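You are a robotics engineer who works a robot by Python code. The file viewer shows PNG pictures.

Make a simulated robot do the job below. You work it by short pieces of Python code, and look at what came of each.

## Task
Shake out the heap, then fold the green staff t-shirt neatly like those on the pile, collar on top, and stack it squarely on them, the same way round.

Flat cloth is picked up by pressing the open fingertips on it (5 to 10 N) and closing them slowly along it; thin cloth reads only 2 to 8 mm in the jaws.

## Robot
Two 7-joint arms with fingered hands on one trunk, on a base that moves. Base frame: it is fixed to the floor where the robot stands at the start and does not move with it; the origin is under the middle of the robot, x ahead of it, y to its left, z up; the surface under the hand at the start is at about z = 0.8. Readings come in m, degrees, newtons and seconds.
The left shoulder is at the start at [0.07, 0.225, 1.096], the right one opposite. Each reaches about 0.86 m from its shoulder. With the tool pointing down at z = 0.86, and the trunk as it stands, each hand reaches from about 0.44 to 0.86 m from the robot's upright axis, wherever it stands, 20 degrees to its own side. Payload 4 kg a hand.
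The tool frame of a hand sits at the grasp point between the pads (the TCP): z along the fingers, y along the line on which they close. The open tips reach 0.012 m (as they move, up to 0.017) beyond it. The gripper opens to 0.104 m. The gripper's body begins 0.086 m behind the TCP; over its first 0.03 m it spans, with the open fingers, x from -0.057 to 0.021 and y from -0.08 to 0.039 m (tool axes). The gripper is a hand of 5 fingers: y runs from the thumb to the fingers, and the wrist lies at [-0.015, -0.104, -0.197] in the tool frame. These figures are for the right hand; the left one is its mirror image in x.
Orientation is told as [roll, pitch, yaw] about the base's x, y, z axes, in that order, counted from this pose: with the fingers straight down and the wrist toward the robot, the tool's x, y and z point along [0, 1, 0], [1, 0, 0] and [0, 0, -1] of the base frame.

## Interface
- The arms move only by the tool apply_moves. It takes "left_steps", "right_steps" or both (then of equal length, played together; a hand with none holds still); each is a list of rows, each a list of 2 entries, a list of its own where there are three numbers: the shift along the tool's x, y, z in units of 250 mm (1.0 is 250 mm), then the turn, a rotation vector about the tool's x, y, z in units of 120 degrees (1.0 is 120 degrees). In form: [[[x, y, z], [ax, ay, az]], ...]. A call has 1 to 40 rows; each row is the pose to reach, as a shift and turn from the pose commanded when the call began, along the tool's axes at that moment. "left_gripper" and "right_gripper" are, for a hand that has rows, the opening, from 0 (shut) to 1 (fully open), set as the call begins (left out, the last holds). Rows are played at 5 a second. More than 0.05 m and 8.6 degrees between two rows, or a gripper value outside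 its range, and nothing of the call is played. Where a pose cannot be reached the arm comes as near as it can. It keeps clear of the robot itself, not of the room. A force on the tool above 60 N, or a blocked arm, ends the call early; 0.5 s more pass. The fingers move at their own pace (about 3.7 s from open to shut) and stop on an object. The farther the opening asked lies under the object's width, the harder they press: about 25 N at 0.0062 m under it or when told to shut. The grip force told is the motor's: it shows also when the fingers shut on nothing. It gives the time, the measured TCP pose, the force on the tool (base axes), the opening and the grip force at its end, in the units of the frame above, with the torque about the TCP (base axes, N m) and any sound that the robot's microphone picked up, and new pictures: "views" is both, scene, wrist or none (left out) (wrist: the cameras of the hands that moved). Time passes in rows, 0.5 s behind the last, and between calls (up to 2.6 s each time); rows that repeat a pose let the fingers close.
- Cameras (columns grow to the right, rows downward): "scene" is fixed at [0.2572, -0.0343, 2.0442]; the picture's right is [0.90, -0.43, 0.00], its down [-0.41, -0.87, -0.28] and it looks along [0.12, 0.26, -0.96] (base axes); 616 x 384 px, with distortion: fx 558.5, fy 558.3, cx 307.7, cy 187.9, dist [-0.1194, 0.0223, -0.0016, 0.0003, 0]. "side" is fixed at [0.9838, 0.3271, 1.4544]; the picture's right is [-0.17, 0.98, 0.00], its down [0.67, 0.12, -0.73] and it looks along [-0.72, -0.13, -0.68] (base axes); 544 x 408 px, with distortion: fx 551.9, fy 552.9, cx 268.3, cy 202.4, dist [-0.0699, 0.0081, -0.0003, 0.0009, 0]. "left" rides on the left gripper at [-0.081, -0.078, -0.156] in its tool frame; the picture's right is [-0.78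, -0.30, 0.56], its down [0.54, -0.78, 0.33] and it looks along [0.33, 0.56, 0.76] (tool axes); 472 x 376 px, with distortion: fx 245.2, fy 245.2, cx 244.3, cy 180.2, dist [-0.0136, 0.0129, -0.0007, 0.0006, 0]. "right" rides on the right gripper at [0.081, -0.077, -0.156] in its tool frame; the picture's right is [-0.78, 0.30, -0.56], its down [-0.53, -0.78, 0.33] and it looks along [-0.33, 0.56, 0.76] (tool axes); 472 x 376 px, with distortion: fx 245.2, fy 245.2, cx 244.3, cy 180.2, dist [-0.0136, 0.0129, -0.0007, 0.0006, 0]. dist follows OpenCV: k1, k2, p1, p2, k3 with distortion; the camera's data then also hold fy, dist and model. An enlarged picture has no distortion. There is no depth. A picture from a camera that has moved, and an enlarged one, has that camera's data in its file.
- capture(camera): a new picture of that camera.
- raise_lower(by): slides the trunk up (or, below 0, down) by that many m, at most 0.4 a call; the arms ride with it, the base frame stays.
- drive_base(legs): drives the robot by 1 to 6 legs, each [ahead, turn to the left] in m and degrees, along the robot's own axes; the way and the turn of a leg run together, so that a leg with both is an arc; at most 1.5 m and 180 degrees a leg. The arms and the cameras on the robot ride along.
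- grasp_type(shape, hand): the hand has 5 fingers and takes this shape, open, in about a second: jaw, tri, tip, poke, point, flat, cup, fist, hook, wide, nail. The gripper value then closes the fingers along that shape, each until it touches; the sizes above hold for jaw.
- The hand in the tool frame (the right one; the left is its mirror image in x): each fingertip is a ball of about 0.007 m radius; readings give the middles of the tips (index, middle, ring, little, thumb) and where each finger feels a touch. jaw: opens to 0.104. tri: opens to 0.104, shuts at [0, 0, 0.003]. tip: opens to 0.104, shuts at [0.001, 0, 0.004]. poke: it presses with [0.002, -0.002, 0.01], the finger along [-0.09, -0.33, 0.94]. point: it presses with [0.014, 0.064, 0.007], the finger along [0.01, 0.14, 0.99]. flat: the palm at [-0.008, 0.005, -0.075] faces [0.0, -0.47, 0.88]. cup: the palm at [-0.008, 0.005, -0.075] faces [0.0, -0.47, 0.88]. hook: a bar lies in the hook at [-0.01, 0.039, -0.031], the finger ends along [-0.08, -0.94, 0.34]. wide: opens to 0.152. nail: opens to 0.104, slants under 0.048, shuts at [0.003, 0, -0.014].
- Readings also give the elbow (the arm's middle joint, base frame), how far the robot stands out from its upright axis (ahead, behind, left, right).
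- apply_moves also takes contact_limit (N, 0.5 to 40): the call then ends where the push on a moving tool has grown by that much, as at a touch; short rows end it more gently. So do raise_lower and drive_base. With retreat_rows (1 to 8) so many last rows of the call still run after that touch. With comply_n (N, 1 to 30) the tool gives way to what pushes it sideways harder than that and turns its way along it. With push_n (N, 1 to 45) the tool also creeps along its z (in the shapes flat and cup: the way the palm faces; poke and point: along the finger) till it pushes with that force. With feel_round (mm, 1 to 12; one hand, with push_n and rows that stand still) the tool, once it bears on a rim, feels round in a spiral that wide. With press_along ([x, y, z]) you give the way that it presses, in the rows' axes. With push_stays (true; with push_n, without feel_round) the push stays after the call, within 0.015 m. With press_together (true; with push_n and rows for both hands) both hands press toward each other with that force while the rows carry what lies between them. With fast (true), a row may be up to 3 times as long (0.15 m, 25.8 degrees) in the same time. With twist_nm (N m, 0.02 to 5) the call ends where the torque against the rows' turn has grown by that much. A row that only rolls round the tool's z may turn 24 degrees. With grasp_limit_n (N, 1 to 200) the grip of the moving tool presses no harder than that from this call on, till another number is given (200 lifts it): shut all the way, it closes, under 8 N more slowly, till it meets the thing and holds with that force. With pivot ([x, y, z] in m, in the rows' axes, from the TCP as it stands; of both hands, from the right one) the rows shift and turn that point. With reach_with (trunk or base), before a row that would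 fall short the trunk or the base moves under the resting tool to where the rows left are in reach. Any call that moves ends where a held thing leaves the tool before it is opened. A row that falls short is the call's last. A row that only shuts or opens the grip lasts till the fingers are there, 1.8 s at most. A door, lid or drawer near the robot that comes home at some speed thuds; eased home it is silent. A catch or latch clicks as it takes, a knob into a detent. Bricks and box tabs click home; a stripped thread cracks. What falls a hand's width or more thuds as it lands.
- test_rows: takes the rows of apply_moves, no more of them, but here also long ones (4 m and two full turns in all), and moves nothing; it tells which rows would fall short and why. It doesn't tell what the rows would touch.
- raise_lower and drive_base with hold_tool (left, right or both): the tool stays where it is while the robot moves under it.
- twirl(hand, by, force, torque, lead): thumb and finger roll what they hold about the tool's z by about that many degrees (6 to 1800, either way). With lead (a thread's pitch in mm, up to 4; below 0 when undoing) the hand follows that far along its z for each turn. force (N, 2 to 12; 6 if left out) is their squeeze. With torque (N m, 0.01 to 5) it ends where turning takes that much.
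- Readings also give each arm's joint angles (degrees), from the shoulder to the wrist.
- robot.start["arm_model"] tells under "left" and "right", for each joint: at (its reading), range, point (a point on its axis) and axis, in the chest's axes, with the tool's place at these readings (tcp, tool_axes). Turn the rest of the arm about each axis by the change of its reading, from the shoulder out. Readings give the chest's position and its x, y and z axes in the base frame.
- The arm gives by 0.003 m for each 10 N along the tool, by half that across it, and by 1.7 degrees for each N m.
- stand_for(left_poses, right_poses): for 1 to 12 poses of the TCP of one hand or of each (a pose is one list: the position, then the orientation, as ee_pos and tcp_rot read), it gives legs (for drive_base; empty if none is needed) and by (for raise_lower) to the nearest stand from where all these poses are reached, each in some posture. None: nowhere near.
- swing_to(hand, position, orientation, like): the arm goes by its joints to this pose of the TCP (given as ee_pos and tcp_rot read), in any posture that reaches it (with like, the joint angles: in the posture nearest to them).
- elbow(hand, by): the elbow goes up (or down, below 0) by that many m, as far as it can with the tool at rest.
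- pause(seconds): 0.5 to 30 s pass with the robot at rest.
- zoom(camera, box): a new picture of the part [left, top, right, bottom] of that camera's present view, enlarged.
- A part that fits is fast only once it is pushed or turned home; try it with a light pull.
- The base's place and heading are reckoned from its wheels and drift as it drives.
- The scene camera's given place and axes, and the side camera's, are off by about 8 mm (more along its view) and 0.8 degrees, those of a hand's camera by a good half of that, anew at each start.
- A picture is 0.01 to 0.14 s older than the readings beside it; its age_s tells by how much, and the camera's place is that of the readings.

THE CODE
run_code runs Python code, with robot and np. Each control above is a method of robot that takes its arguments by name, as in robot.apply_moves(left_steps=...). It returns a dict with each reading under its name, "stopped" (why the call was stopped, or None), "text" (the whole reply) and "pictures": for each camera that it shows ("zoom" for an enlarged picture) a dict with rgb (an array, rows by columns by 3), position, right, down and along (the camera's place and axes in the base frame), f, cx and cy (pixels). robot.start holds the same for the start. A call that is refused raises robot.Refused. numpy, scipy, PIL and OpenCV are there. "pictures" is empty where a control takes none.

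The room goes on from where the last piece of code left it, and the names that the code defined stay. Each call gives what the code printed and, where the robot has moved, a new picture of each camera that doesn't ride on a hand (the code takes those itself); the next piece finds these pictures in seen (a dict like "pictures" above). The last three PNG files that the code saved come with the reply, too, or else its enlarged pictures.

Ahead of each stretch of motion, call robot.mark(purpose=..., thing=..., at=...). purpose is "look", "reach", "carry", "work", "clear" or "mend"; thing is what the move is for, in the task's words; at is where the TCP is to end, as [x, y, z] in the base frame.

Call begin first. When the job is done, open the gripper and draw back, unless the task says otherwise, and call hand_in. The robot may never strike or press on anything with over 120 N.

Request:
begin()

```text
The code runs in /workdir/runs/start0.
time: 0.0
left_ee_pos: [0.2896, 0.3329, 1.0963]
left_tcp_rot: [0.0, 0.0, 0.0]
left_contact_force: [0.0, 0.0, 0.0]
left_wrist_torque: [0.0, 0.0, 0.0]
left_opening: 0.1035
left_grasp_force: 0.0
left_shape: jaw
left_fingertips: [[-0.0063, 0.0577, 0.0029], [0.0117, 0.0592, 0.0046], [0.0276, 0.0594, 0.0], [0.0434, 0.0578, -0.0182], [0.0, -0.0594, 0.0017]]
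left_joint angles: [69.3, 106.6, -17.6, 139.6, 111.0, -89.3, 42.4]
left_elbow: [-0.006, 0.543, 1.146]
right_ee_pos: [0.4365, 0.0617, 1.0623]
right_tcp_rot: [0.0, 0.0, 0.0]
right_contact_force: [0.0, 0.0, 0.0]
right_wrist_torque: [0.0, 0.0, 0.0]
right_opening: 0.1037
right_grasp_force: 0.1
right_shape: jaw
right_fingertips: [[0.0059, 0.0575, 0.0024], [-0.0117, 0.059, 0.0047], [-0.0275, 0.0591, -0.0002], [-0.0432, 0.0568, -0.0183], [-0.0004, -0.0585, 0.0023]]
right_joint angles: [112.2, 9.4, -80.7, 107.5, -102.1, 100.7, -84.2]
right_elbow: [0.373, -0.259, 1.224]
trunk travel left (down, up): [-0.591, 0.349]
robot x, y, heading: [-0.0001, -0.0002, -0.1]
stands out: [0.51, 0.27, 0.62, 0.32]
chest position: [0.0001, 0.0002, 1.0964]
chest axes: [[1.0, 0.0, -0.0001], [0.0, 1.0, -0.0002], [0.0001, 0.0002, 1.0]]
at 0 s; pictures: scene, side
```

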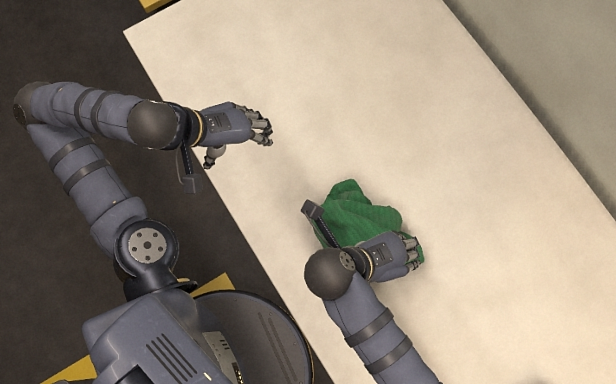

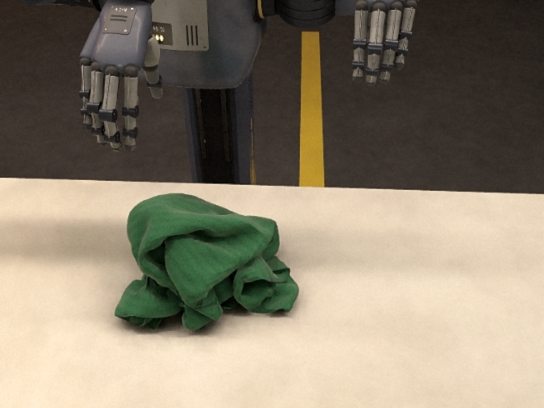

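```python
import numpy as np, cv2, json
from PIL import Image
print(robot.start.keys())
def save(p,name,scale=1):
    im=Image.fromarray(np.asarray(p['rgb']).astype(np.uint8))
    if scale!=1: im=im.resize((int(im.width*scale),int(im.height*scale)),Image.LANCZOS)
    im.save(name)
for c in ['left','right']:
    r=robot.capture(camera=c)
    p=r['pictures'][c]
    print({k:v for k,v in p.items() if k!='rgb'})
    save(p,c+'.png',2)
r=robot.capture(camera='scene'); p=r['pictures']['scene']; save(p,'scene.png',2)
print({k:v for k,v in p.items() if k!='rgb'})
print(robot.start['arm_model'])
```

```text
dict_keys(['stopped', 'text', 'time', 'left_ee_pos', 'left_tcp_rot', 'left_contact_force', 'left_wrist_torque', 'left_opening', 'left_grasp_force', 'left_shape', 'left_fingertips', 'left_joint angles', 'left_elbow', 'right_ee_pos', 'right_tcp_rot', 'right_contact_force', 'right_wrist_torque', 'right_opening', 'right_grasp_force', 'right_shape', 'right_fingertips', 'right_joint angles', 'right_elbow', 'trunk travel left (down, up)', 'robot x, y, heading', 'stands out', 'chest position', 'chest axes', 'pictures', 'arm_model'])
{'position': array([0.2133, 0.2516, 1.2525]), 'right': array([-0.297 , -0.776 , -0.5564]), 'down': array([-0.7767,  0.5353, -0.3319]), 'along': array([ 0.5555,  0.3337, -0.7617]), 'f': 245.2, 'cx': 244.3, 'cy': 180.2, 'fy': 245.2, 'dist': array([-0.0136,  0.0129, -0.0007,  0.0006,  0.    ]), 'model': 'radial', 'age_s': 0.042}
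{'position': array([0.3587, 0.143 , 1.2179]), 'right': array([ 0.2964, -0.7761,  0.5565]), 'down': array([-0.7776, -0.5344, -0.3311]), 'along': array([ 0.5545, -0.3346, -0.762 ]), 'f': 245.2, 'cx': 244.3, 'cy': 180.2, 'fy': 245.2, 'dist': array([-0.0136,  0.0129, -0.0007,  0.0006,  0.    ]), 'model': 'radial', 'age_s': 0.049}
{'position': array([ 0.2572, -0.0343,  2.0442]), 'right': array([ 0.9035, -0.4286,  0.    ]), 'down': array([-0.4111, -0.8666, -0.283 ]), 'along': array([ 0.1213,  0.2557, -0.9591]), 'f': 558.5, 'cx': 307.7, 'cy': 187.9, 'fy': 558.3, 'dist': array([-0.1194,  0.0223, -0.0016,  0.0003,  0.    ]), 'model': 'radial', 'age_s': 0.042}
{'left': {'at': [69.33, 106.57, -17.59, 139.63, 110.97, -89.29, 42.39], 'range': [[-66.0, 170.0], [-23.0, 147.0], [-147.0, 147.0], [2.0, 144.0], [-164.0, 164.0], [-115.0, 115.0], [-172.0, 172.0]], 'point': [[0.0699, 0.1548, 0.0001], [0.0699, 0.2248, 0.0001], [0.0434, 0.3197, 0.0101], [-0.006, 0.5428, 0.0492], [0.0589, 0.4896, 0.1056], [0.1847, 0.3474, 0.1973], [0.2178, 0.3474, 0.1534]], 'axis': [[0.0, -1.0, -0.0002], [0.3528, -0.0002, 0.9357], [0.2668, -0.9585, -0.1008], [0.7483, 0.272, -0.605], [-0.5966, 0.6745, -0.4347], [-0.5385, -0.7382, -0.4063], [-0.6024, 0.0001, 0.7982]], 'slides': [False, False, False, False, False, False, False], 'tcp': [0.2893, 0.3324, 0.0001], 'tool_axes': [[0.0005, 1.0, 0.0003], [1.0, -0.0005, 0.0007], [0.0007, 0.0003, -1.0]]}, 'right': {'at': [112.2, 9.37, -80.67, 107.48, -102.07, 100.74, -84.21], 'range': [[-66.0, 170.0], [-23.0, 147.0], [-147.0, 147.0], [2.0, 144.0], [-164.0, 164.0], [-115.0, 115.0], [-172.0, 172.0]], 'point': [[0.0699, -0.1552, 0.0], [0.0699, -0.2252, 0.0], [0.1603, -0.2413, 0.0369], [0.3731, -0.2595, 0.1273], [0.3721, -0.1598, 0.1445], [0.3318, 0.0463, 0.1634], [0.3649, 0.0463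, 0.1194]], 'axis': [[0.0, -1.0, -0.0002], [0.3779, 0.0002, -0.9258], [0.9135, -0.163, 0.3728], [-0.3974, -0.1602, 0.9036], [-0.1909, 0.9775, 0.0894], [-0.7947, -0.1005, -0.5987], [0.6017, -0.0002, -0.7987]], 'slides': [False, False, False, False, False, False, False], 'tcp': [0.4363, 0.0612, -0.0339], 'tool_axes': [[0.0005, 1.0, 0.0001], [1.0, -0.0005, -0.0001], [-0.0001, 0.0001, -1.0]]}}
at 0 s; pictures: left.png, right.png, scene.png
```

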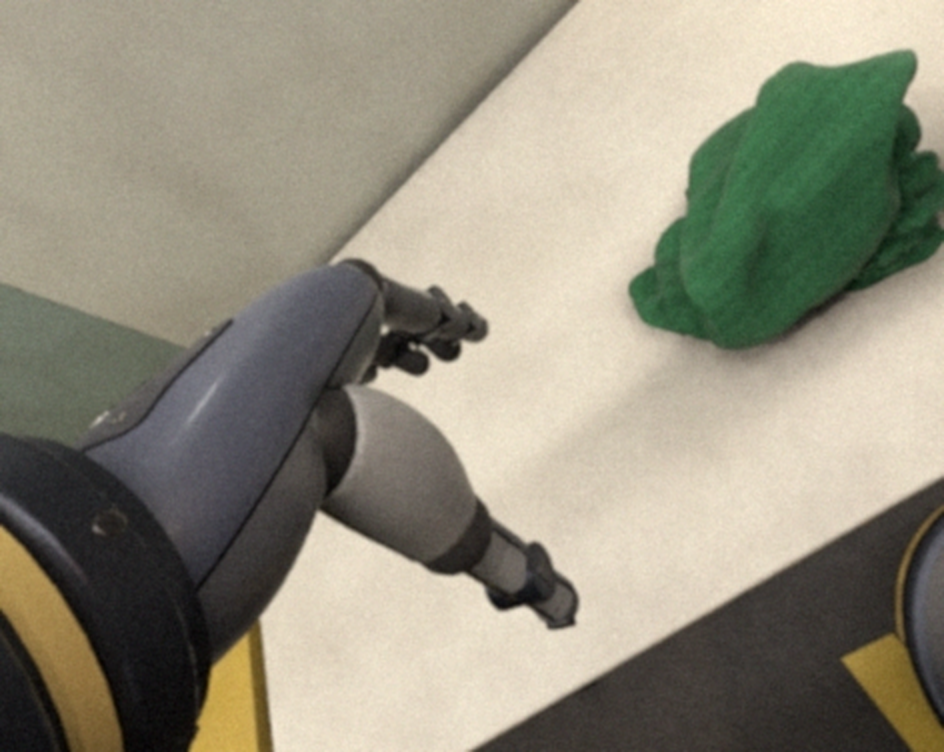

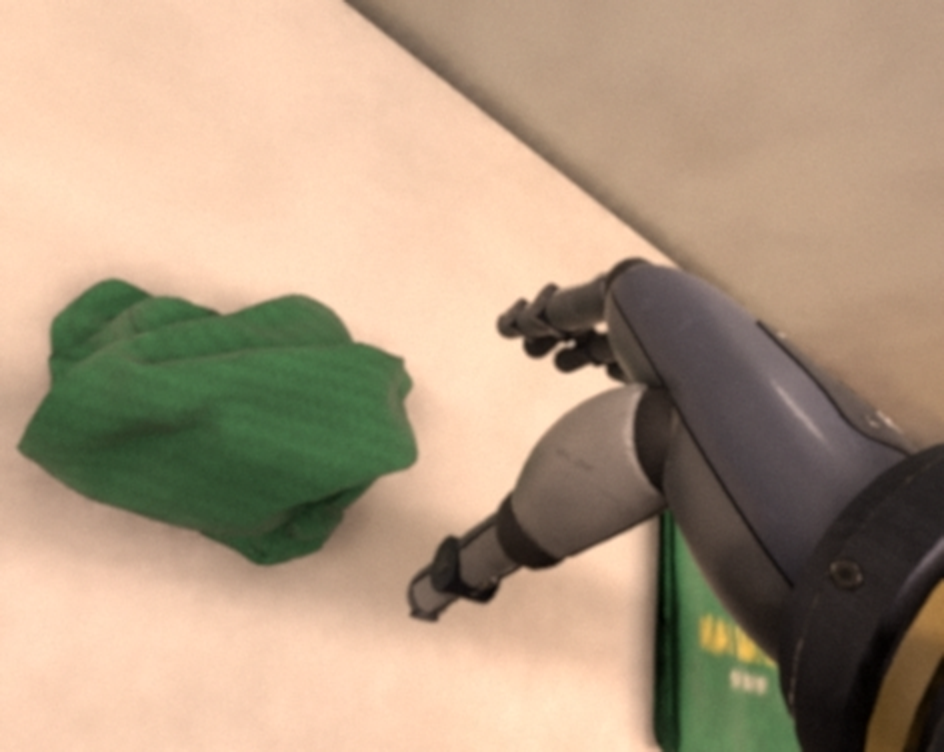

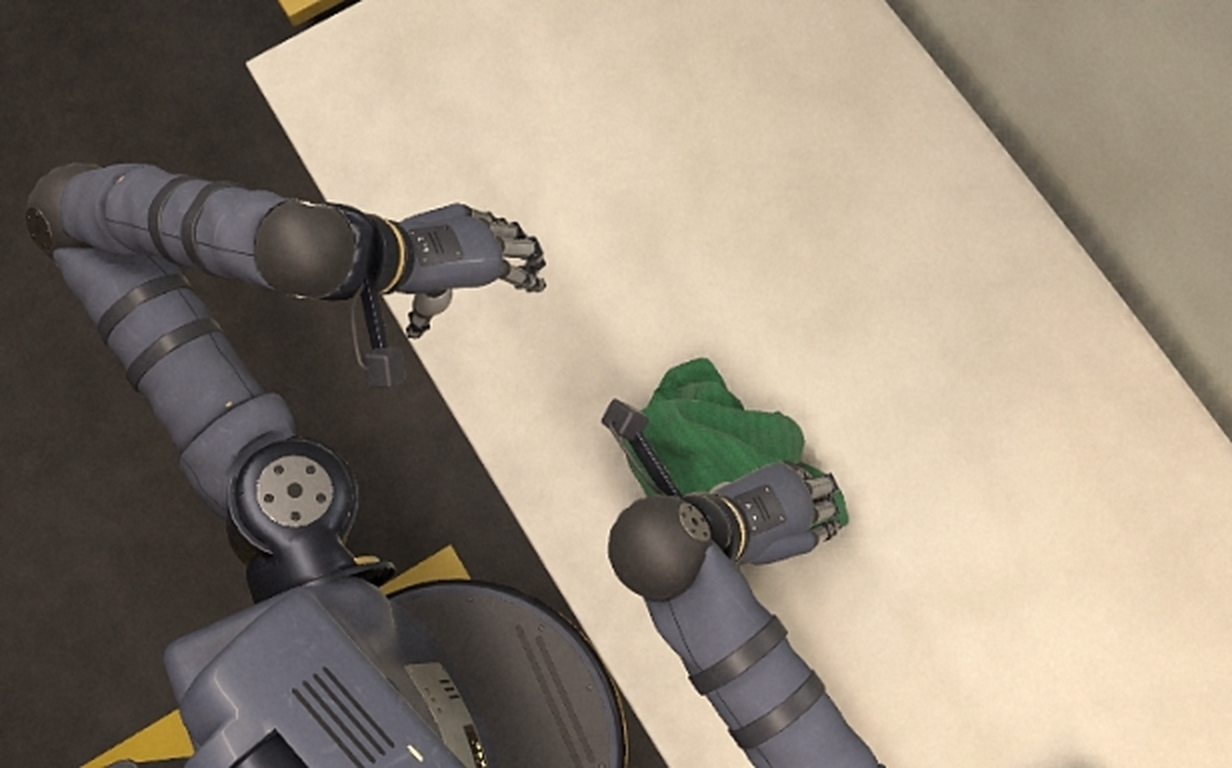

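```python
from scipy.spatial.transform import Rotation as Rot
def Kd(p):
    K=np.array([[p['f'],0,p['cx']],[0,p.get('fy',p['f']),p['cy']],[0,0,1.]])
    d=np.array(p.get('dist',np.zeros(5)),float) if p.get('dist') is not None else np.zeros(5)
    return K,d
def Rc(p): return np.array([p['right'],p['down'],p['along']],float)
def ray(p,u,v):
    K,d=Kd(p)
    n=cv2.undistortPoints(np.array([[[u,v]]],float),K,d)[0,0]
    r=Rc(p).T@np.array([n[0],n[1],1.]); return np.array(p['position'],float), r/np.linalg.norm(r)
def onz(p,u,v,z=0.8):
    o,r=ray(p,u,v); return o+r*(z-o[2])/r[2]
def proj(p,X):
    X=np.atleast_2d(np.array(X,float)); K,d=Kd(p)
    c=(X-np.array(p['position']))@Rc(p).T
    x=c[:,0]/c[:,2]; y=c[:,1]/c[:,2]; r2=x*x+y*y
    rad=1+d[0]*r2+d[1]*r2**2+d[4]*r2**3
    xd=x*rad+2*d[2]*x*y+d[3]*(r2+2*x*x); yd=y*rad+d[2]*(r2+2*y*y)+2*d[3]*x*y
    uv=np.stack([K[0,0]*xd+K[0,2],K[1,1]*yd+K[1,2]],1)
    uv[(c[:,2]<=0.01)|(r2>2.5)]=-1e4
    return uv
def tri(obs):
    A=np.zeros((3,3));b=np.zeros(3)
    for p,u,v in obs:
        o,r=ray(p,u,v); M=np.eye(3)-np.outer(r,r); A+=M;b+=M@o
    X=np.linalg.solve(A,b)
    return X,[np.linalg.norm(np.cross(X-ray(p,u,v)[0],ray(p,u,v)[1])) for p,u,v in obs]
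def top(p,xr=(0.15,1.1),yr=(-0.9,0.9),z=0.8,ppm=700,grid=0.1,name=None):
    # picture: up = +x, left = +y
    W=int((yr[1]-yr[0])*ppm);H=int((xr[1]-xr[0])*ppm)
    ys=yr[1]-(np.arange(W)+.5)/ppm; xs=xr[1]-(np.arange(H)+.5)/ppm
    Y,X=np.meshgrid(ys,xs)
    uv=proj(p,np.stack([X.ravel(),Y.ravel(),np.full(X.size,z)],1)).reshape(H,W,2).astype(np.float32)
    im=cv2.remap(np.asarray(p['rgb']).astype(np.uint8),uv[...,0],uv[...,1],cv2.INTER_CUBIC)
    im=np.ascontiguousarray(im)
    if grid:
        ov=im.copy()
        for x in np.arange(np.ceil(xr[0]/grid)*grid,xr[1],grid):
            v=int(round((xr[1]-x)*ppm)); cv2.line(ov,(0,v),(W,v),(0,120,255),1); cv2.putText(im,'%.2f'%x,(2,v-2),0,0.4,(255,0,0),1);cv2.putText(ov,'%.2f'%x,(2,v-2),0,0.4,(255,0,0),1)
        for y in np.arange(np.ceil(yr[0]/grid)*grid,yr[1],grid):
            u=int(round((yr[1]-y)*ppm)); cv2.line(ov,(u,0),(u,H),(0,120,255),1); cv2.putText(im,'%.2f'%y,(u+2,12),0,0.4,(255,0,0),1);cv2.putText(ov,'%.2f'%y,(u+2,12),0,0.4,(255,0,0),1)
        im=cv2.addWeighted(ov,0.35,im,0.65,0)
    if name: Image.fromarray(im).save(name)
    return im
def cap(c): return robot.capture(camera=c)['pictures'][c]
P0={c:cap(c) for c in ['scene','side','left','right']}
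top(P0['scene'],name='t1.png');top(P0['right'],name='t2.png');top(P0['side'],name='t3.png');
```

```text
at 0 s; pictures: t1.png, t2.png, t3.png
```

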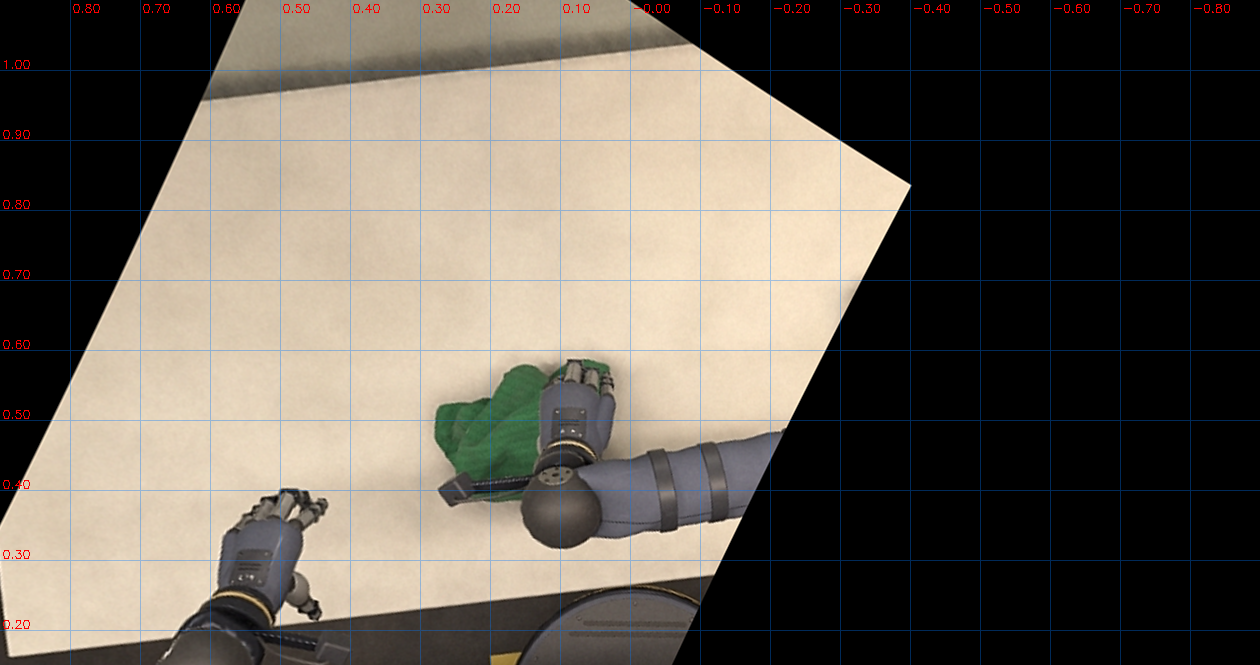

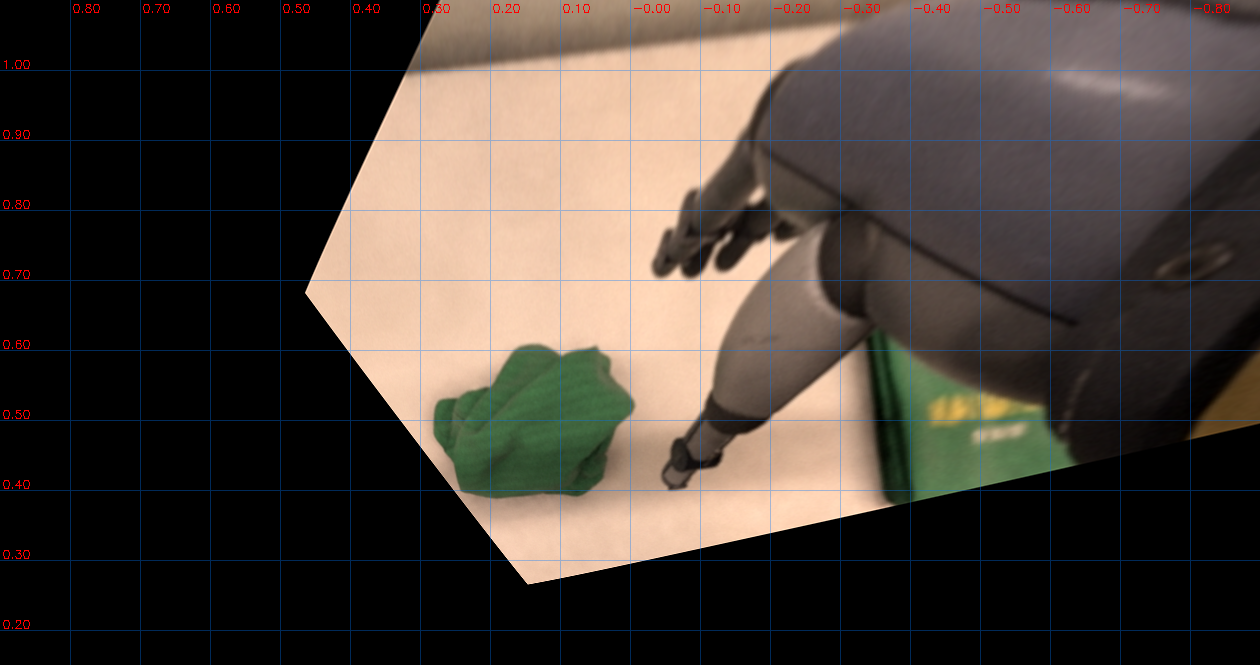

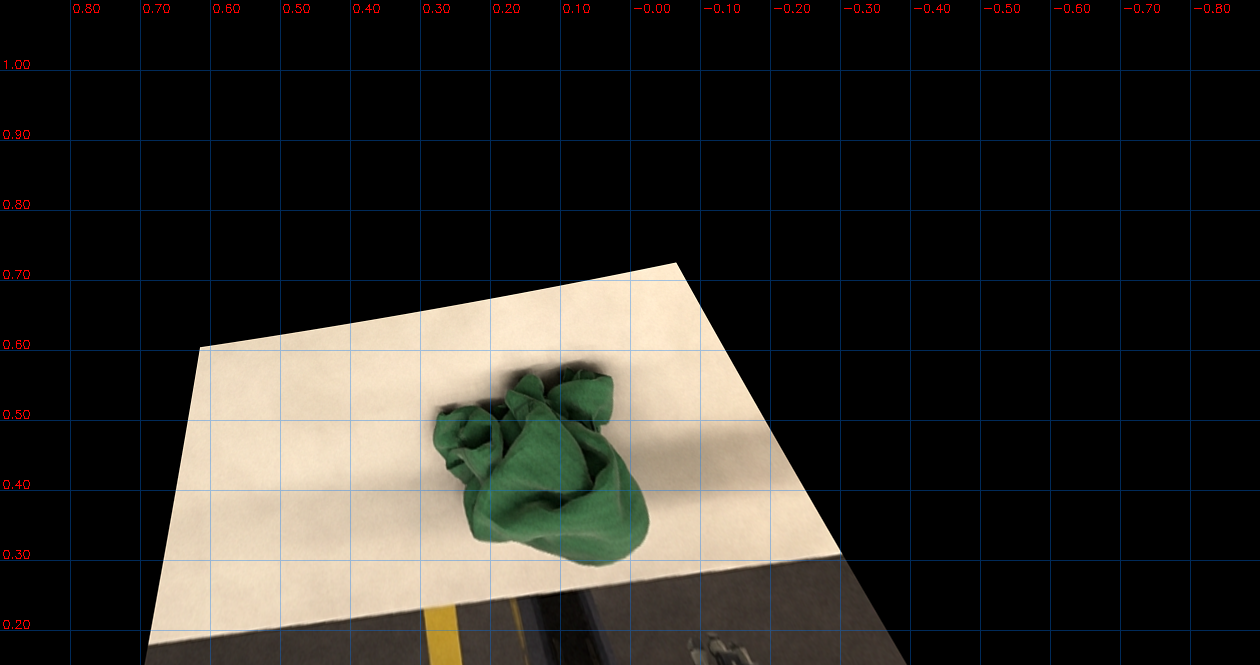

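```python
def zm(c,box,name):
    r=robot.zoom(camera=c,box=box); p=r['pictures']['zoom']; save(p,name); print(p['rgb'].shape); return p
z1=zm('side',[100,175,320,345],'z1.png')
z2=zm('right',[0,120,230,300],'z2.png')
z3=zm('left',[300,10,472,190],'z3.png')
```

```text
(410, 544, 3)
(376, 472, 3)
(376, 472, 3)
at 0 s; pictures: z1.png, z2.png, z3.png
```

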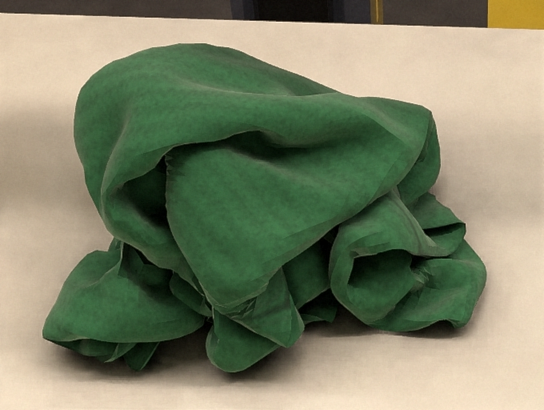

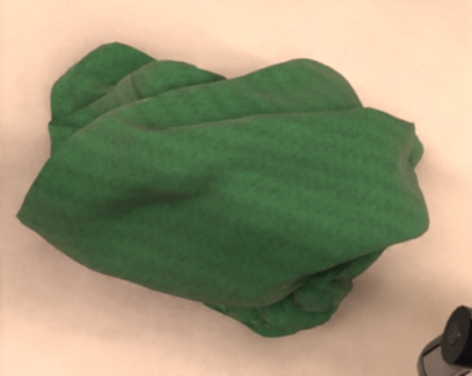

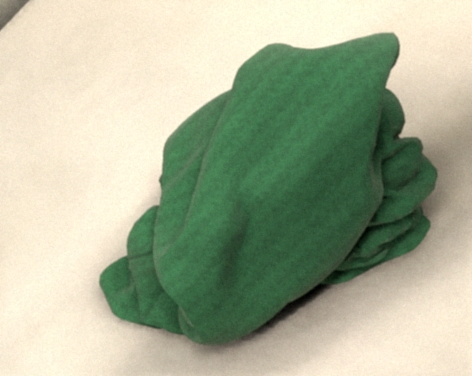

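```python
def zm(c,box,name,scale=2,gamma=1.0):
    r=robot.zoom(camera=c,box=box); p=r['pictures']['zoom']
    a=np.asarray(p['rgb']).astype(float)/255
    a=(a**gamma*255).astype(np.uint8)
    im=Image.fromarray(a); im=im.resize((int(im.width*scale),int(im.height*scale)),Image.LANCZOS); im.save(name); return p
z1=zm('side',[115,190,235,280],'z1.png',2,0.7)
z2=zm('side',[110,255,230,345],'z2.png',2,0.7)
z3=zm('side',[195,225,315,315],'z3.png',2,0.7)
```

```text
at 0 s; pictures: z1.png, z2.png, z3.png
```

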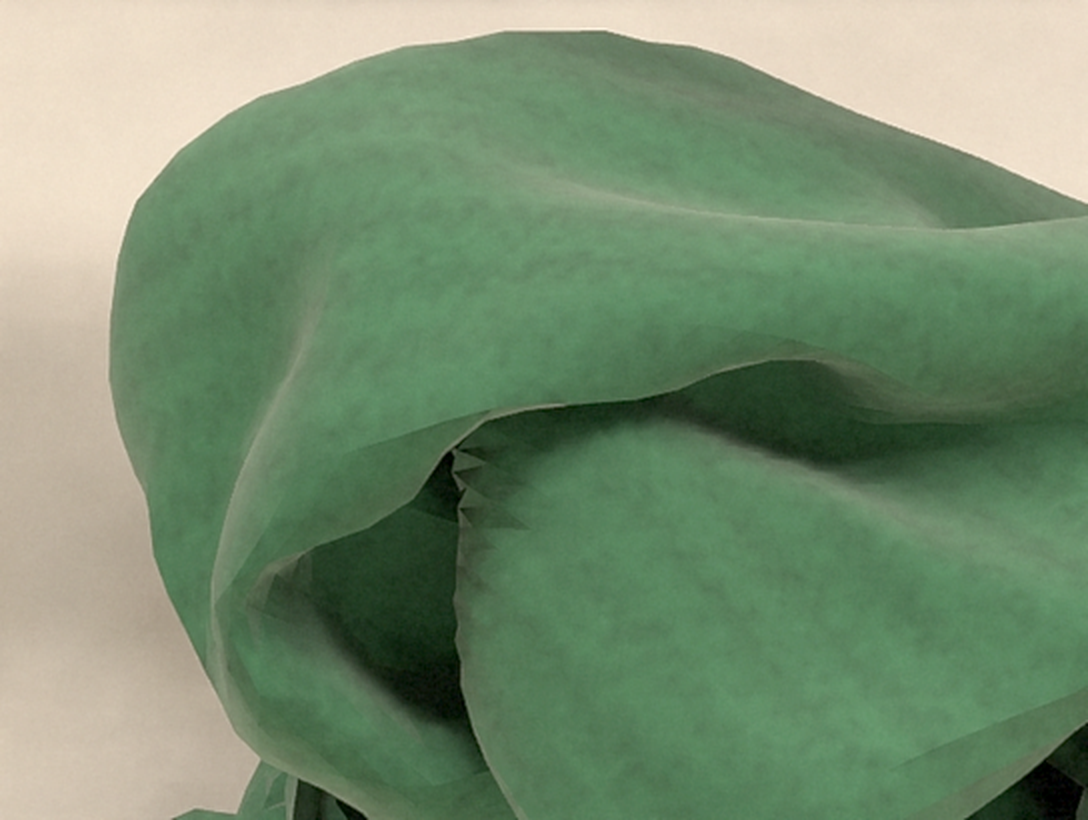

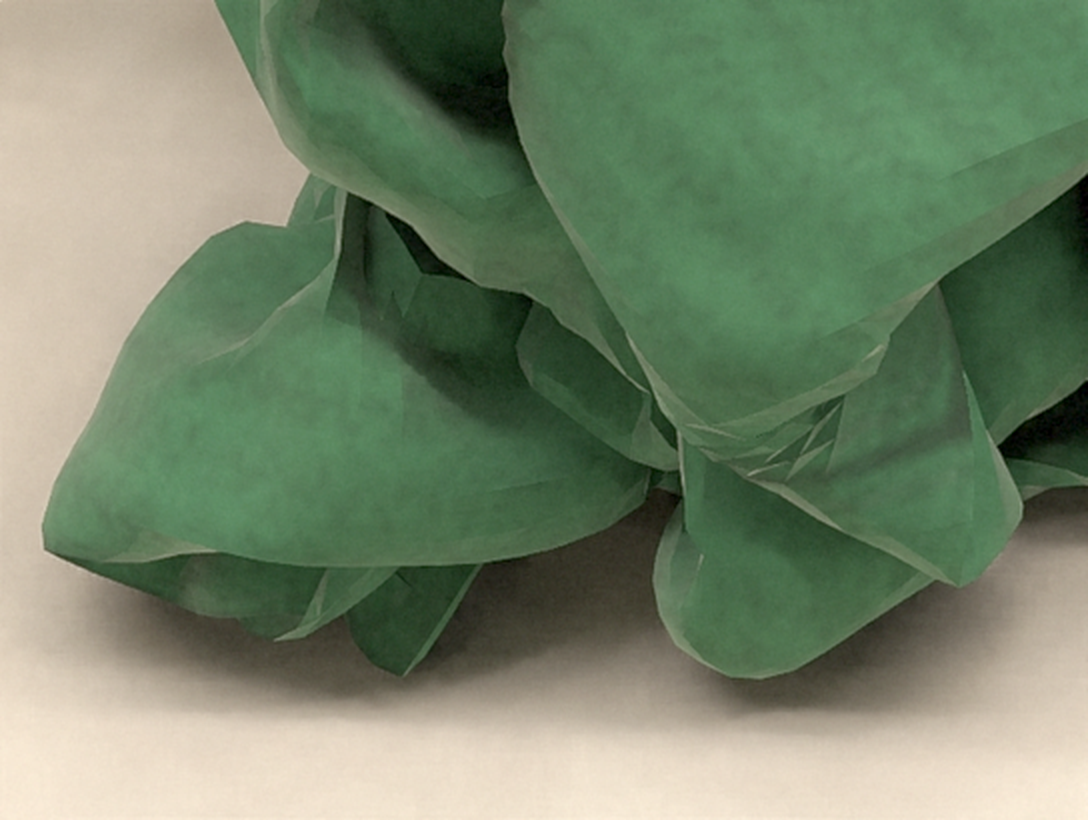

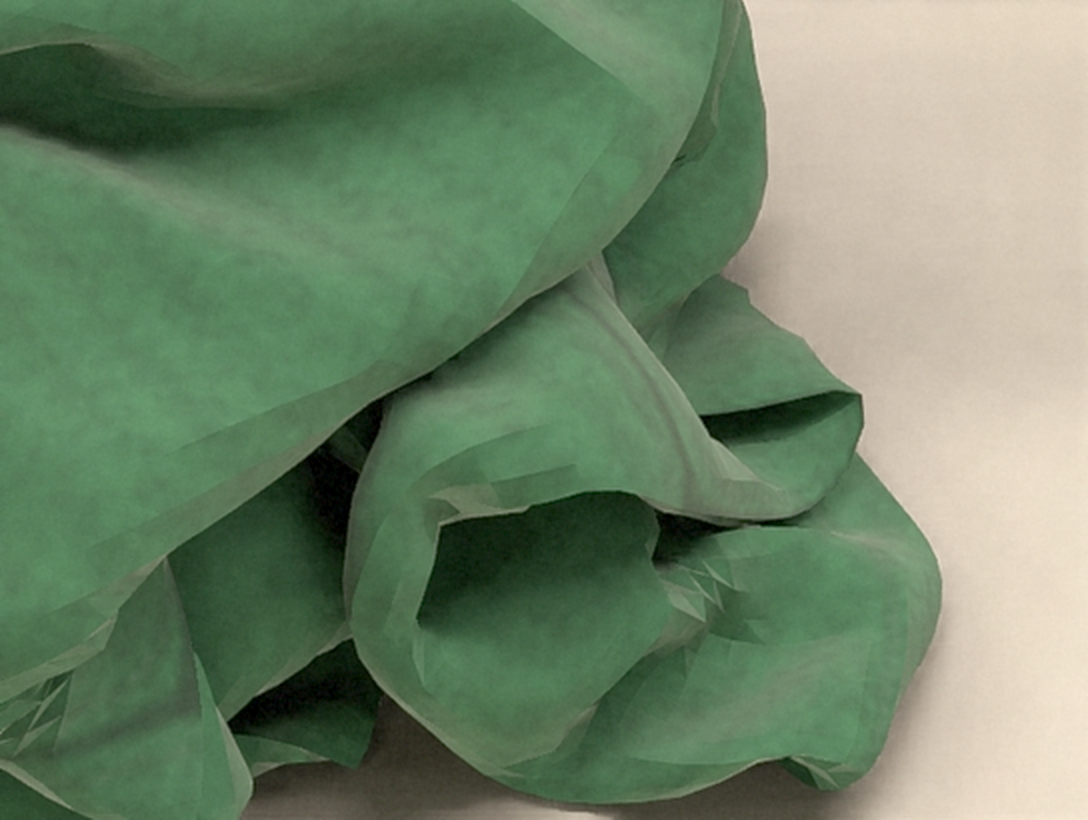

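```python
from scipy.spatial.transform import Slerp
from scipy.optimize import least_squares
R0=np.array([[0,1,0],[1,0,0],[0,0,-1.]]).T
def RT(rpy): return Rot.from_euler('xyz',rpy,degrees=True).as_matrix()@R0
def RPY(R): return Rot.from_matrix(R@R0.T).as_euler('xyz',degrees=True)
def Rzy(z,y):
    z=np.array(z,float); z/=np.linalg.norm(z); y=np.array(y,float); y-=z*(y@z); y/=np.linalg.norm(y)
    return np.array([np.cross(y,z),y,z]).T
S={'last':robot.start}
def cur(h):
    r=S['last']; return np.array(r[h+'_ee_pos'],float),RT(r[h+'_tcp_rot'])
def show(r):
    S['last']=r
    print('t',r['time'],'stopped:',r['stopped'])
    for h in ['left','right']:
        print(' ',h,r[h+'_ee_pos'],r[h+'_tcp_rot'],'F',r[h+'_contact_force'],'open',r[h+'_opening'],'grip',r[h+'_grasp_force'],'q',r[h+'_joint angles'])
    print('  base',r['robot x, y, heading'],'chest',r['chest position'])
    known=set(k for k in r.keys())
    for l in r['text'].split('\n'):
        if l.split(':')[0] not in known or 'touch' in l or 'sound' in l: print('  >',l[:300])
AM=robot.start['arm_model']
def fk(h,q):
    m=AM[h]; R=np.eye(3); t=np.zeros(3); pts=[]
    for i in range(7):
        a=np.array(m['axis'][i]); a=a/np.linalg.norm(a); p=np.array(m['point'][i])
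        pts.append(R@p+t)
        Ri=Rot.from_rotvec(a*np.radians(q[i]-m['at'][i])).as_matrix()
        t=R@(p-Ri@p)+t; R=R@Ri
    return R@np.array(m['tcp'])+t, R@np.array(m['tool_axes']).T, np.array(pts)
def ik(h,p,R,chest=(0,0,1.0964),head=0,q0=None,tries=1,margin=3):
    m=AM[h]; rg=np.array(m['range']); C=Rot.from_euler('z',head,degrees=True).as_matrix()
    pl=C.T@(np.array(p)-np.array(chest)); Rl=C.T@R
    best=None
    for k in range(tries):
        q=np.array(q0 if (q0 is not None) else m['at'],float) if k==0 else np.random.uniform(rg[:,0],rg[:,1])
        q=np.clip(q,rg[:,0]+margin+.1,rg[:,1]-margin-.1); qs=q.copy()
        def f(q):
            a,B,_=fk(h,q); return np.r_[(a-pl)*100,Rot.from_matrix(B@Rl.T).as_rotvec()*20,(q-qs)*0.0005]
        s=least_squares(f,q,bounds=(rg[:,0]+margin,rg[:,1]-margin),max_nfev=60)
        e=np.linalg.norm(s.fun[:6])
        if best is None or e<best[0]: best=(e,s.x)
        if e<0.1: break
    return best
def path(start,wps,v=0.035,w=6.5,n=None,smooth=True):
    """start,(p,R) waypoints -> dense poses; v m per row, w deg per row"""
    P=[start[0]]+[np.array(a[0],float) for a in wps]; Rs=[start[1]]
    for a in wps: Rs.append(a[1] if a[1] is not None else Rs[-1])
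    c=[0]
    for i in range(1,len(P)):
        ang=np.degrees(Rot.from_matrix(Rs[i]@Rs[i-1].T).magnitude())
        c.append(c[-1]+max(np.linalg.norm(P[i]-P[i-1])/v,ang/w,1e-3))
    c=np.array(c)
    if n is None: n=max(1,int(np.ceil(c[-1])))
    s=np.linspace(0,c[-1],n+1)[1:]
    sl=Slerp(c,Rot.from_matrix(np.array(Rs))); P=np.array(P)
    if smooth and len(P)>2:
        from scipy.interpolate import PchipInterpolator
        pp=PchipInterpolator(c,P)(s)
    else: pp=np.stack([np.interp(s,c,P[:,k]) for k in range(3)],1)
    return [(pp[i],sl(min(s[i],c[-1])).as_matrix()) for i in range(n)]
def rows(start,poses):
    p0,Rs=start
    return [[(Rs.T@(p-p0)/0.25).tolist(),(np.degrees(Rot.from_matrix(Rs.T@R).as_rotvec())/120).tolist()] for p,R in poses]
def plan(L=None,R=None,v=0.035,w=6.5,hold=0,n=None):
    W={'left':L,'right':R}; W={h:a for h,a in W.items() if a is not None}
    if n is None: n=max(len(path(cur(h),a,v,w)) for h,a in W.items())
    out={}
    for h,a in W.items():
        ps=path(cur(h),a,v,w,n); ps+= [ps[-1]]*hold
        out[h+'_steps']=rows(cur(h),ps)
    return out
def test(L=None,R=None,**k):
    r=robot.test_rows(**plan(L,R,**k)); print(r['text'][:900]); return r
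def go(L=None,R=None,v=0.035,w=6.5,hold=0,n=None,gl=None,gr=None,**kw):
    a=plan(L,R,v,w,hold,n)
    if gl is not None: a['left_gripper']=gl
    if gr is not None: a['right_gripper']=gr
    r=robot.apply_moves(**a,**kw); show(r); return r
# table edges
sc=P0['scene']; sd=P0['side']
for uv in [(123,31),(210,177),(331,383),(445,0),(615,217),(178,0)]: print(uv,onz(sc,*uv).round(3))
for uv in [(0,178),(543,192)]: print(uv,onz(sd,*uv).round(3))
# heap's peaks
print(tri([(P0['right'],10,223),(P0['left'],362,170),(sd,277,224)]))
print(tri([(P0['right'],207,228),(P0['left'],456,27)]))
print(tri([(P0['right'],150,148),(P0['left'],400,31),(sd,188,303)]))
```

```text
(123, 31) [0.163 0.886 0.8  ]
(210, 177) [0.219 0.42  0.8  ]
(331, 383) [ 0.273 -0.117  0.8  ]
(445, 0) [0.963 0.609 0.8  ]
(615, 217) [ 1.042 -0.081  0.8  ]
(178, 0) [0.327 0.91  0.8  ]
(0, 178) [ 0.31  -0.301  0.8  ]
(543, 192) [0.174 0.688 0.8  ]
(array([0.39130698, 0.23027808, 0.85161408]), [np.float64(0.004049591901075847), np.float64(0.0037192053731714067), np.float64(0.005213894382205149)])
(array([0.47965781, 0.02962114, 0.90385228]), [np.float64(0.0036433872400463917), np.float64(0.0036433872400462915)])
(array([0.55264931, 0.12179303, 0.88306438]), [np.float64(0.033699094817897686), np.float64(0.06180646048970232), np.float64(0.033480644071514305)])
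at 0 s; pictures: none, as the robot has not moved
```

```python
def gmask(p):
    a=np.asarray(p['rgb']).astype(float); a=cv2.GaussianBlur(a,(0,0),0.8)
    return (a[...,1]>a[...,0]*1.15+2)&(a[...,1]>a[...,2]*1.08)
xs=np.arange(0.35,0.62,0.01); ys=np.arange(0.30,-0.02,-0.015); zs=np.arange(0.8,0.98,0.005)
G=np.stack(np.meshgrid(xs,ys,zs,indexing='ij'),-1).reshape(-1,3)
ok=np.ones(len(G),bool)
for c in ['side','left','right']:
    p=P0[c]; m=cv2.dilate(cv2.morphologyEx(gmask(p).astype(np.uint8),cv2.MORPH_CLOSE,np.ones((9,9))),np.ones((3,3))); uv=np.round(proj(p,G)).astype(int)
    ins=(uv[:,0]>=0)&(uv[:,0]<m.shape[1])&(uv[:,1]>=0)&(uv[:,1]<m.shape[0])
    v=np.ones(len(G),bool); v[ins]=m[uv[ins,1],uv[ins,0]]>0; ok&=v
ok=ok.reshape(len(xs),len(ys),len(zs))
print('     '+' '.join('%3d'%round(y*100) for y in ys))
for i in range(len(xs)-1,-1,-1):
    print('%.2f '%xs[i]+' '.join('%3d'%(round((zs[ok[i,j]].max()-0.8)*1000)) if ok[i,j].any() else '  .' for j in range(len(ys))))
```

```text
30  28  27  25  24  22  21  19  18  16  15  13  12  10   9   7   6   4   3   1   0  -2
0.61   .   .   .   .   .   .   .   .   .   .   .   .   .   .   .   .   .   .   .   .   .   .
0.60   .   .   .   .   .   .   .   .   .   .   .   .   .   .   .   .   .   .   .   .   .   .
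0.59   .   .   .   .   .   .   .   .   .   .   .   .   .   .   .   .   .   .   .   .   .   .
0.58   .   .   .   .   .   .   .   .   .   .  35   .   .   .  25  30  35   .   .   .   .   .
0.57   .   .   .   .   .   .   .   .   .   .  50  55  50  35  45  50  45  30   .   .   .   .
0.56   .   .   .   .   .   .   .   .   .  40  65  70  65  55  60  65  55  45   .   .   .   .
0.55   .   .   .   .   .   .   .   .   .  60  75  80  80  75  85  75  65  40   0   .   .   .
0.54   .   .   .   .   .   .   .   .  35  75  90  95  90  90 100 100  60  35  10   .   .   .
0.53   .   .   .   .   .  20  30  35  55  95 100 105 100 100 115 110  45  35  10   .   .   .
0.52   .   .   .  10  10  30  45  45  75 105 110 110 115 125 125 120 100  30   5   .   .   .
0.51   .   .  10  25  20  45  60  60  90 120 125 125 120 135 135 120  95  20   5   .   .   .
0.50   .   .  20  35  35  60  70  75 110 135 135 135 135 145 145 125 110  95   0   .   .   .
0.49   .   .  30  50  50  80  85  90 130 145 145 145 150 155 150 130 120 110   .   .   .   .
0.48   .   .  30  65  65  90 100 105 145 155 155 155 165 165 150 135 125 120   .   .   .   .
0.47   .   .  25  60  80 105 115 125 145 155 160 165 165 165 155 145 135 125  15   .   .   .
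0.46   .   .   .  45  95 120 125 130 135 140 145 155 155 155 150 145 135  75   .   .   .   .
0.45   .   .   .  35 110 120 120 120 125 130 135 140 145 145 145 140 130  55   .   .   .   .
0.44   .   .   .   . 105 110 110 110 115 120 125 130 135 135 135 130 120  25   .   .   .   .
0.43   .   .   .   .  45 100 100 100 105 110 115 120 125 130 130 120  85  30   .   .   .   .
0.42   .   .   .   .  35  90  90  90  90 100 105 110 115 115 115 115  80  30   .   .   .   .
0.41   .   .   .   .   .  80  80  80  80  90  95  95 105 110 110 105  90   .   .   .   .   .
0.40   .   .   .   .   .  70  70  70  70  75  80  90  90 100 100 100  20   .   .   .   .   .
0.39   .   .   .   .   .   .  60  60  60  65  75  75  85  90  90   .   .   .   .   .   .   .
0.38   .   .   .   .   .   .   .   .   .   .   .   .   .   .   .   .   .   .   .   .   .   .
0.37   .   .   .   .   .   .   .   .   .   .   .   .   .   .   .   .   .   .   .   .   .   .
0.36   .   .   .   .   .   .   .   .   .   .   .   .   .   .   .   .   .   .   .   .   .   .
0.35   .   .   .   .   .   .   .   .   .   .   .   .   .   .   .   .   .   .   .   .   .   .
at 0 s; pictures: none, as the robot has not moved
```

```python
L=[([0.42,0.17,1.05],RT([0,0,-10])),([0.455,0.115,0.96],RT([0,0,-10]))]
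Rr=[([0.42,-0.38,1.10],RT([0,0,-30]))]
t=test(L,Rr)
if not t.get('stopped') and 'short' not in t['text'].split('\n')[0][:0]:
    pass
print(t.keys())
```

```text
every row is in reach
left fingertips at the last pose, as now bent (base frame): [[0.511, 0.099, 0.957], [0.515, 0.115, 0.956], [0.519, 0.132, 0.96], [0.518, 0.147, 0.979], [0.397, 0.125, 0.958]]
right fingertips at the last pose, as now bent (base frame): [[0.473, -0.404, 1.097], [0.465, -0.419, 1.096], [0.457, -0.434, 1.1], [0.448, -0.446, 1.119], [0.369, -0.351, 1.098]]
dict_keys(['stopped', 'text', 'every row is in reach', 'left fingertips at the last pose, as now bent (base frame)', 'right fingertips at the last pose, as now bent (base frame)', 'pictures'])
at 0 s; pictures: scene, side
```

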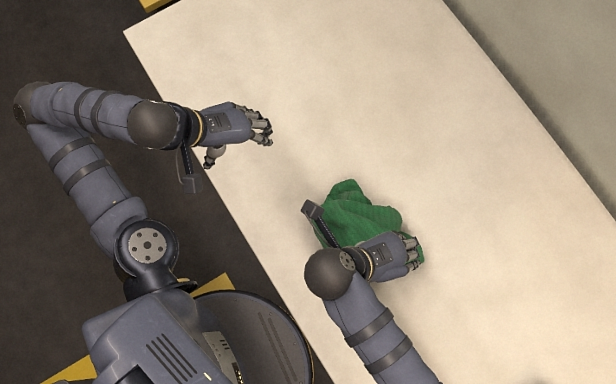

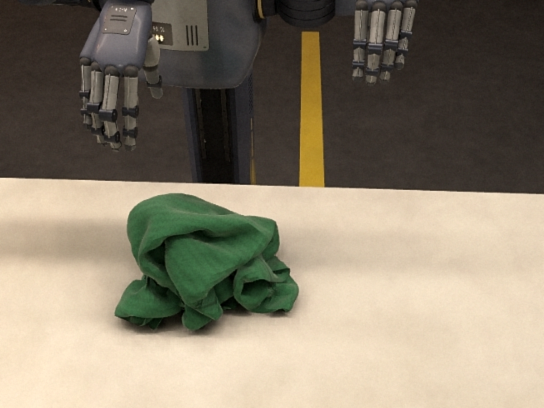

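```python
robot.mark(purpose='reach',thing='heap (green t-shirt)',at=[0.455,0.115,0.96])
r=go(L,Rr,v=0.035)
P1={c:cap(c) for c in ['scene','side','left','right']}
save(P1['right'],'a.png',2); save(P1['left'],'b.png',2)
top(P1['right'],xr=(0.25,0.85),yr=(-0.8,-0.2),z=0.84,ppm=1400,grid=0.05,name='c.png');
```

```text
t 3.5 stopped: None
  left [0.4541, 0.1147, 0.9599] [0.2, 0.1, -10.1] F [1.1, -0.7, -0.7] open 0.1037 grip 0.0 q [-45.4, 140.9, 54.1, 131.3, 73.0, -57.2, 86.2]
  right [0.4197, -0.3802, 1.1006] [0.2, 0.2, -30.2] F [-0.2, 0.9, -1.3] open 0.1037 grip 0.2 q [124.3, 78.2, -85.2, 122.5, -99.3, 106.9, -112.9]
  base [-0.0001, -0.0002, -0.1] chest [-0.0001, 0.0005, 1.0964]
at 4 s; pictures: scene, side, a.png, b.png, c.png
```

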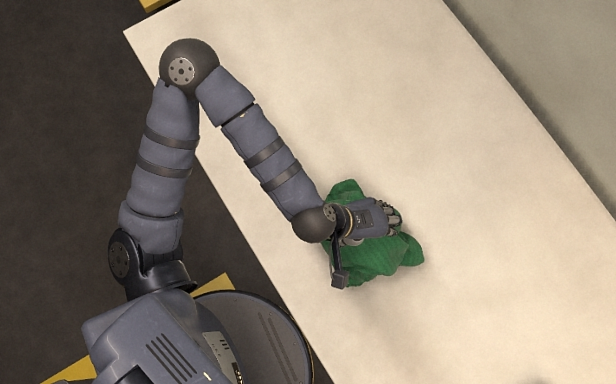

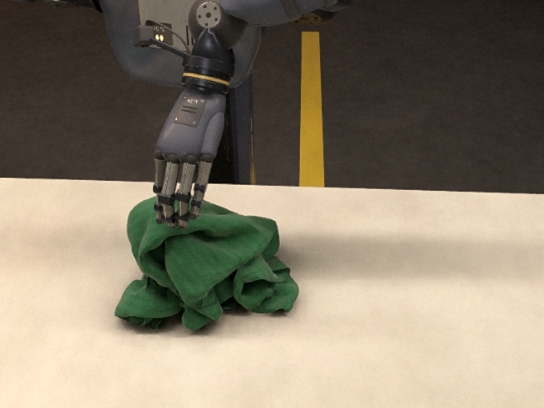

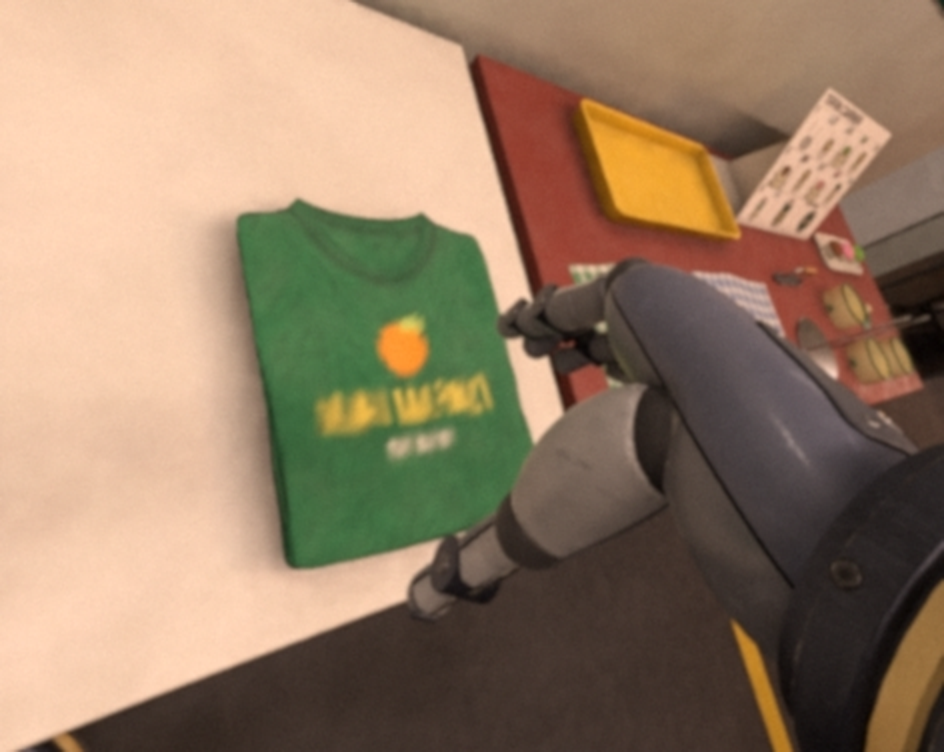

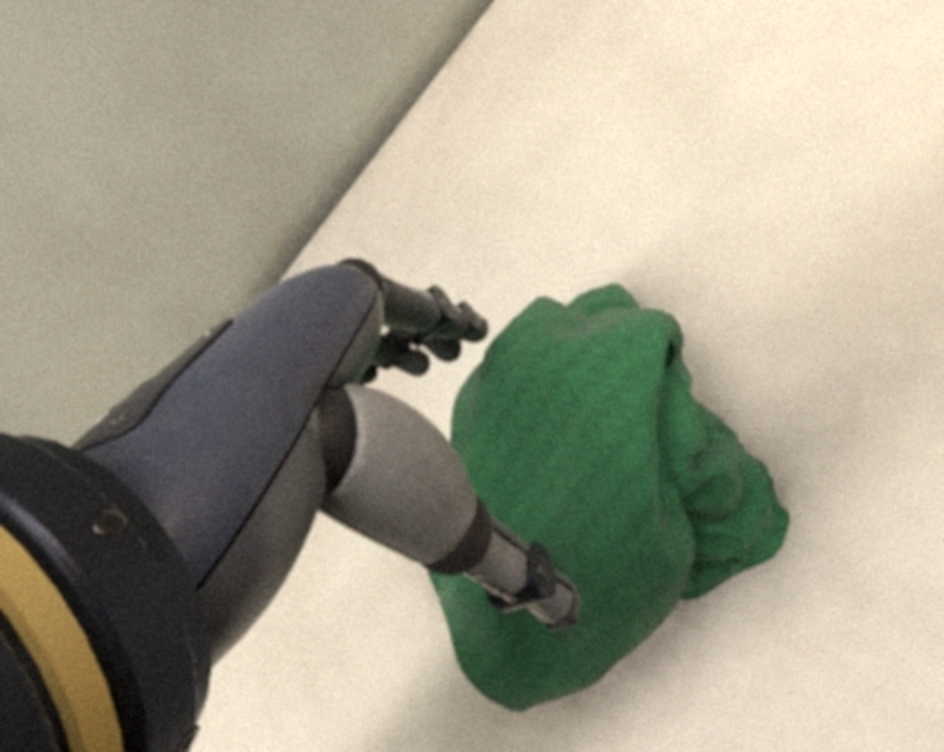

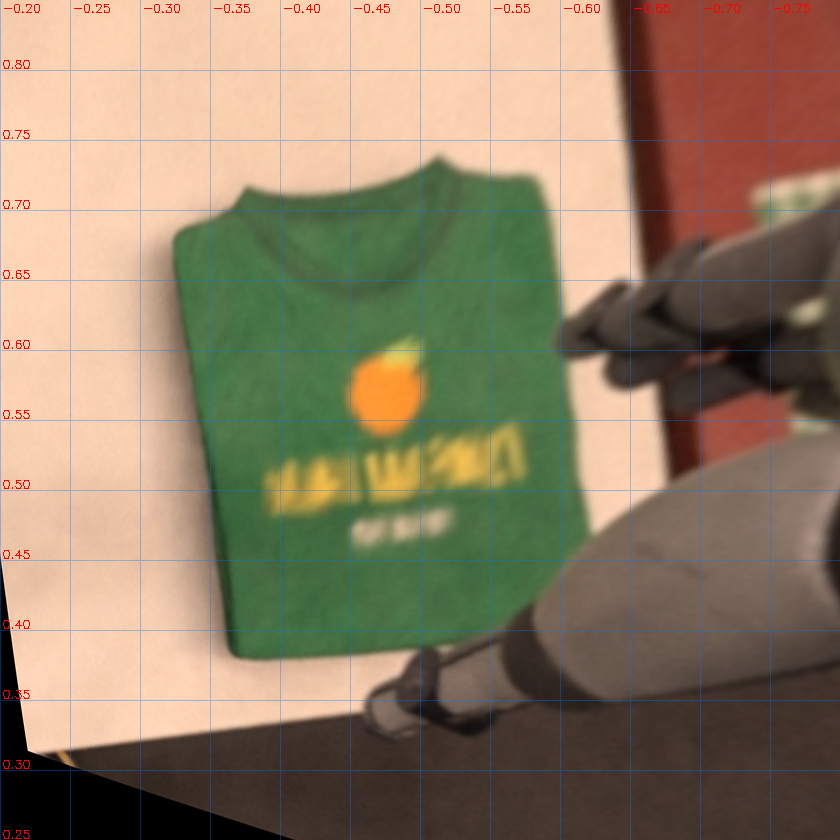

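```python
zp=zm('right',[100,85,290,300],'z1.png',2,0.8)
zp2=zm('right',[115,200,225,300],'z2.png',2,0.6)
# white text centre, yellow text left end in both views
def cen(p,cond,box):
    a=np.asarray(p['rgb']).astype(float); m=cond(a); mm=np.zeros_like(m); mm[box[1]:box[3],box[0]:box[2]]=m[box[1]:box[3],box[0]:box[2]]
    v,u=np.nonzero(mm); return u.mean(),v.mean()
w=lambda a:(a[...,0]>135)&(a[...,2]>100)
c0=cen(P0['right'],w,[360,333,387,350]); c1=cen(P1['right'],w,[188,212,232,233])
print(c0,c1,tri([(P0['right'],*c0),(P1['right'],*c1)]))
print(tri([(P0['right'],350,322),(P1['right'],160,218)]))
for uv in [(0,370),(200,304),(176,0),(230,22),(282,208)]: print(uv,onz(P1['right'],*uv).round(3))
top(zp,xr=(0.3,0.8),yr=(-0.7,-0.25),z=0.84,ppm=1800,grid=0.05,name='c.png');
```

```text
(np.float64(373.3987341772152), np.float64(340.53164556962025)) (np.float64(209.3576923076923), np.float64(221.2076923076923)) (array([ 0.47628205, -0.49509888,  0.81849603]), [np.float64(0.0008400841227375755), np.float64(0.000840084122737592)])
(array([ 0.48481033, -0.39656488,  0.8251284 ]), [np.float64(0.0009553857551436193), np.float64(0.0009553857551435623)])
(0, 370) [ 0.311 -0.214  0.8  ]
(200, 304) [ 0.33  -0.471  0.8  ]
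(176, 0) [ 1.096 -0.463  0.8  ]
(230, 22) [ 1.118 -0.64   0.8  ]
(282, 208) [ 0.51  -0.716  0.8  ]
at 4 s; pictures: z1.png, z2.png, c.png
```

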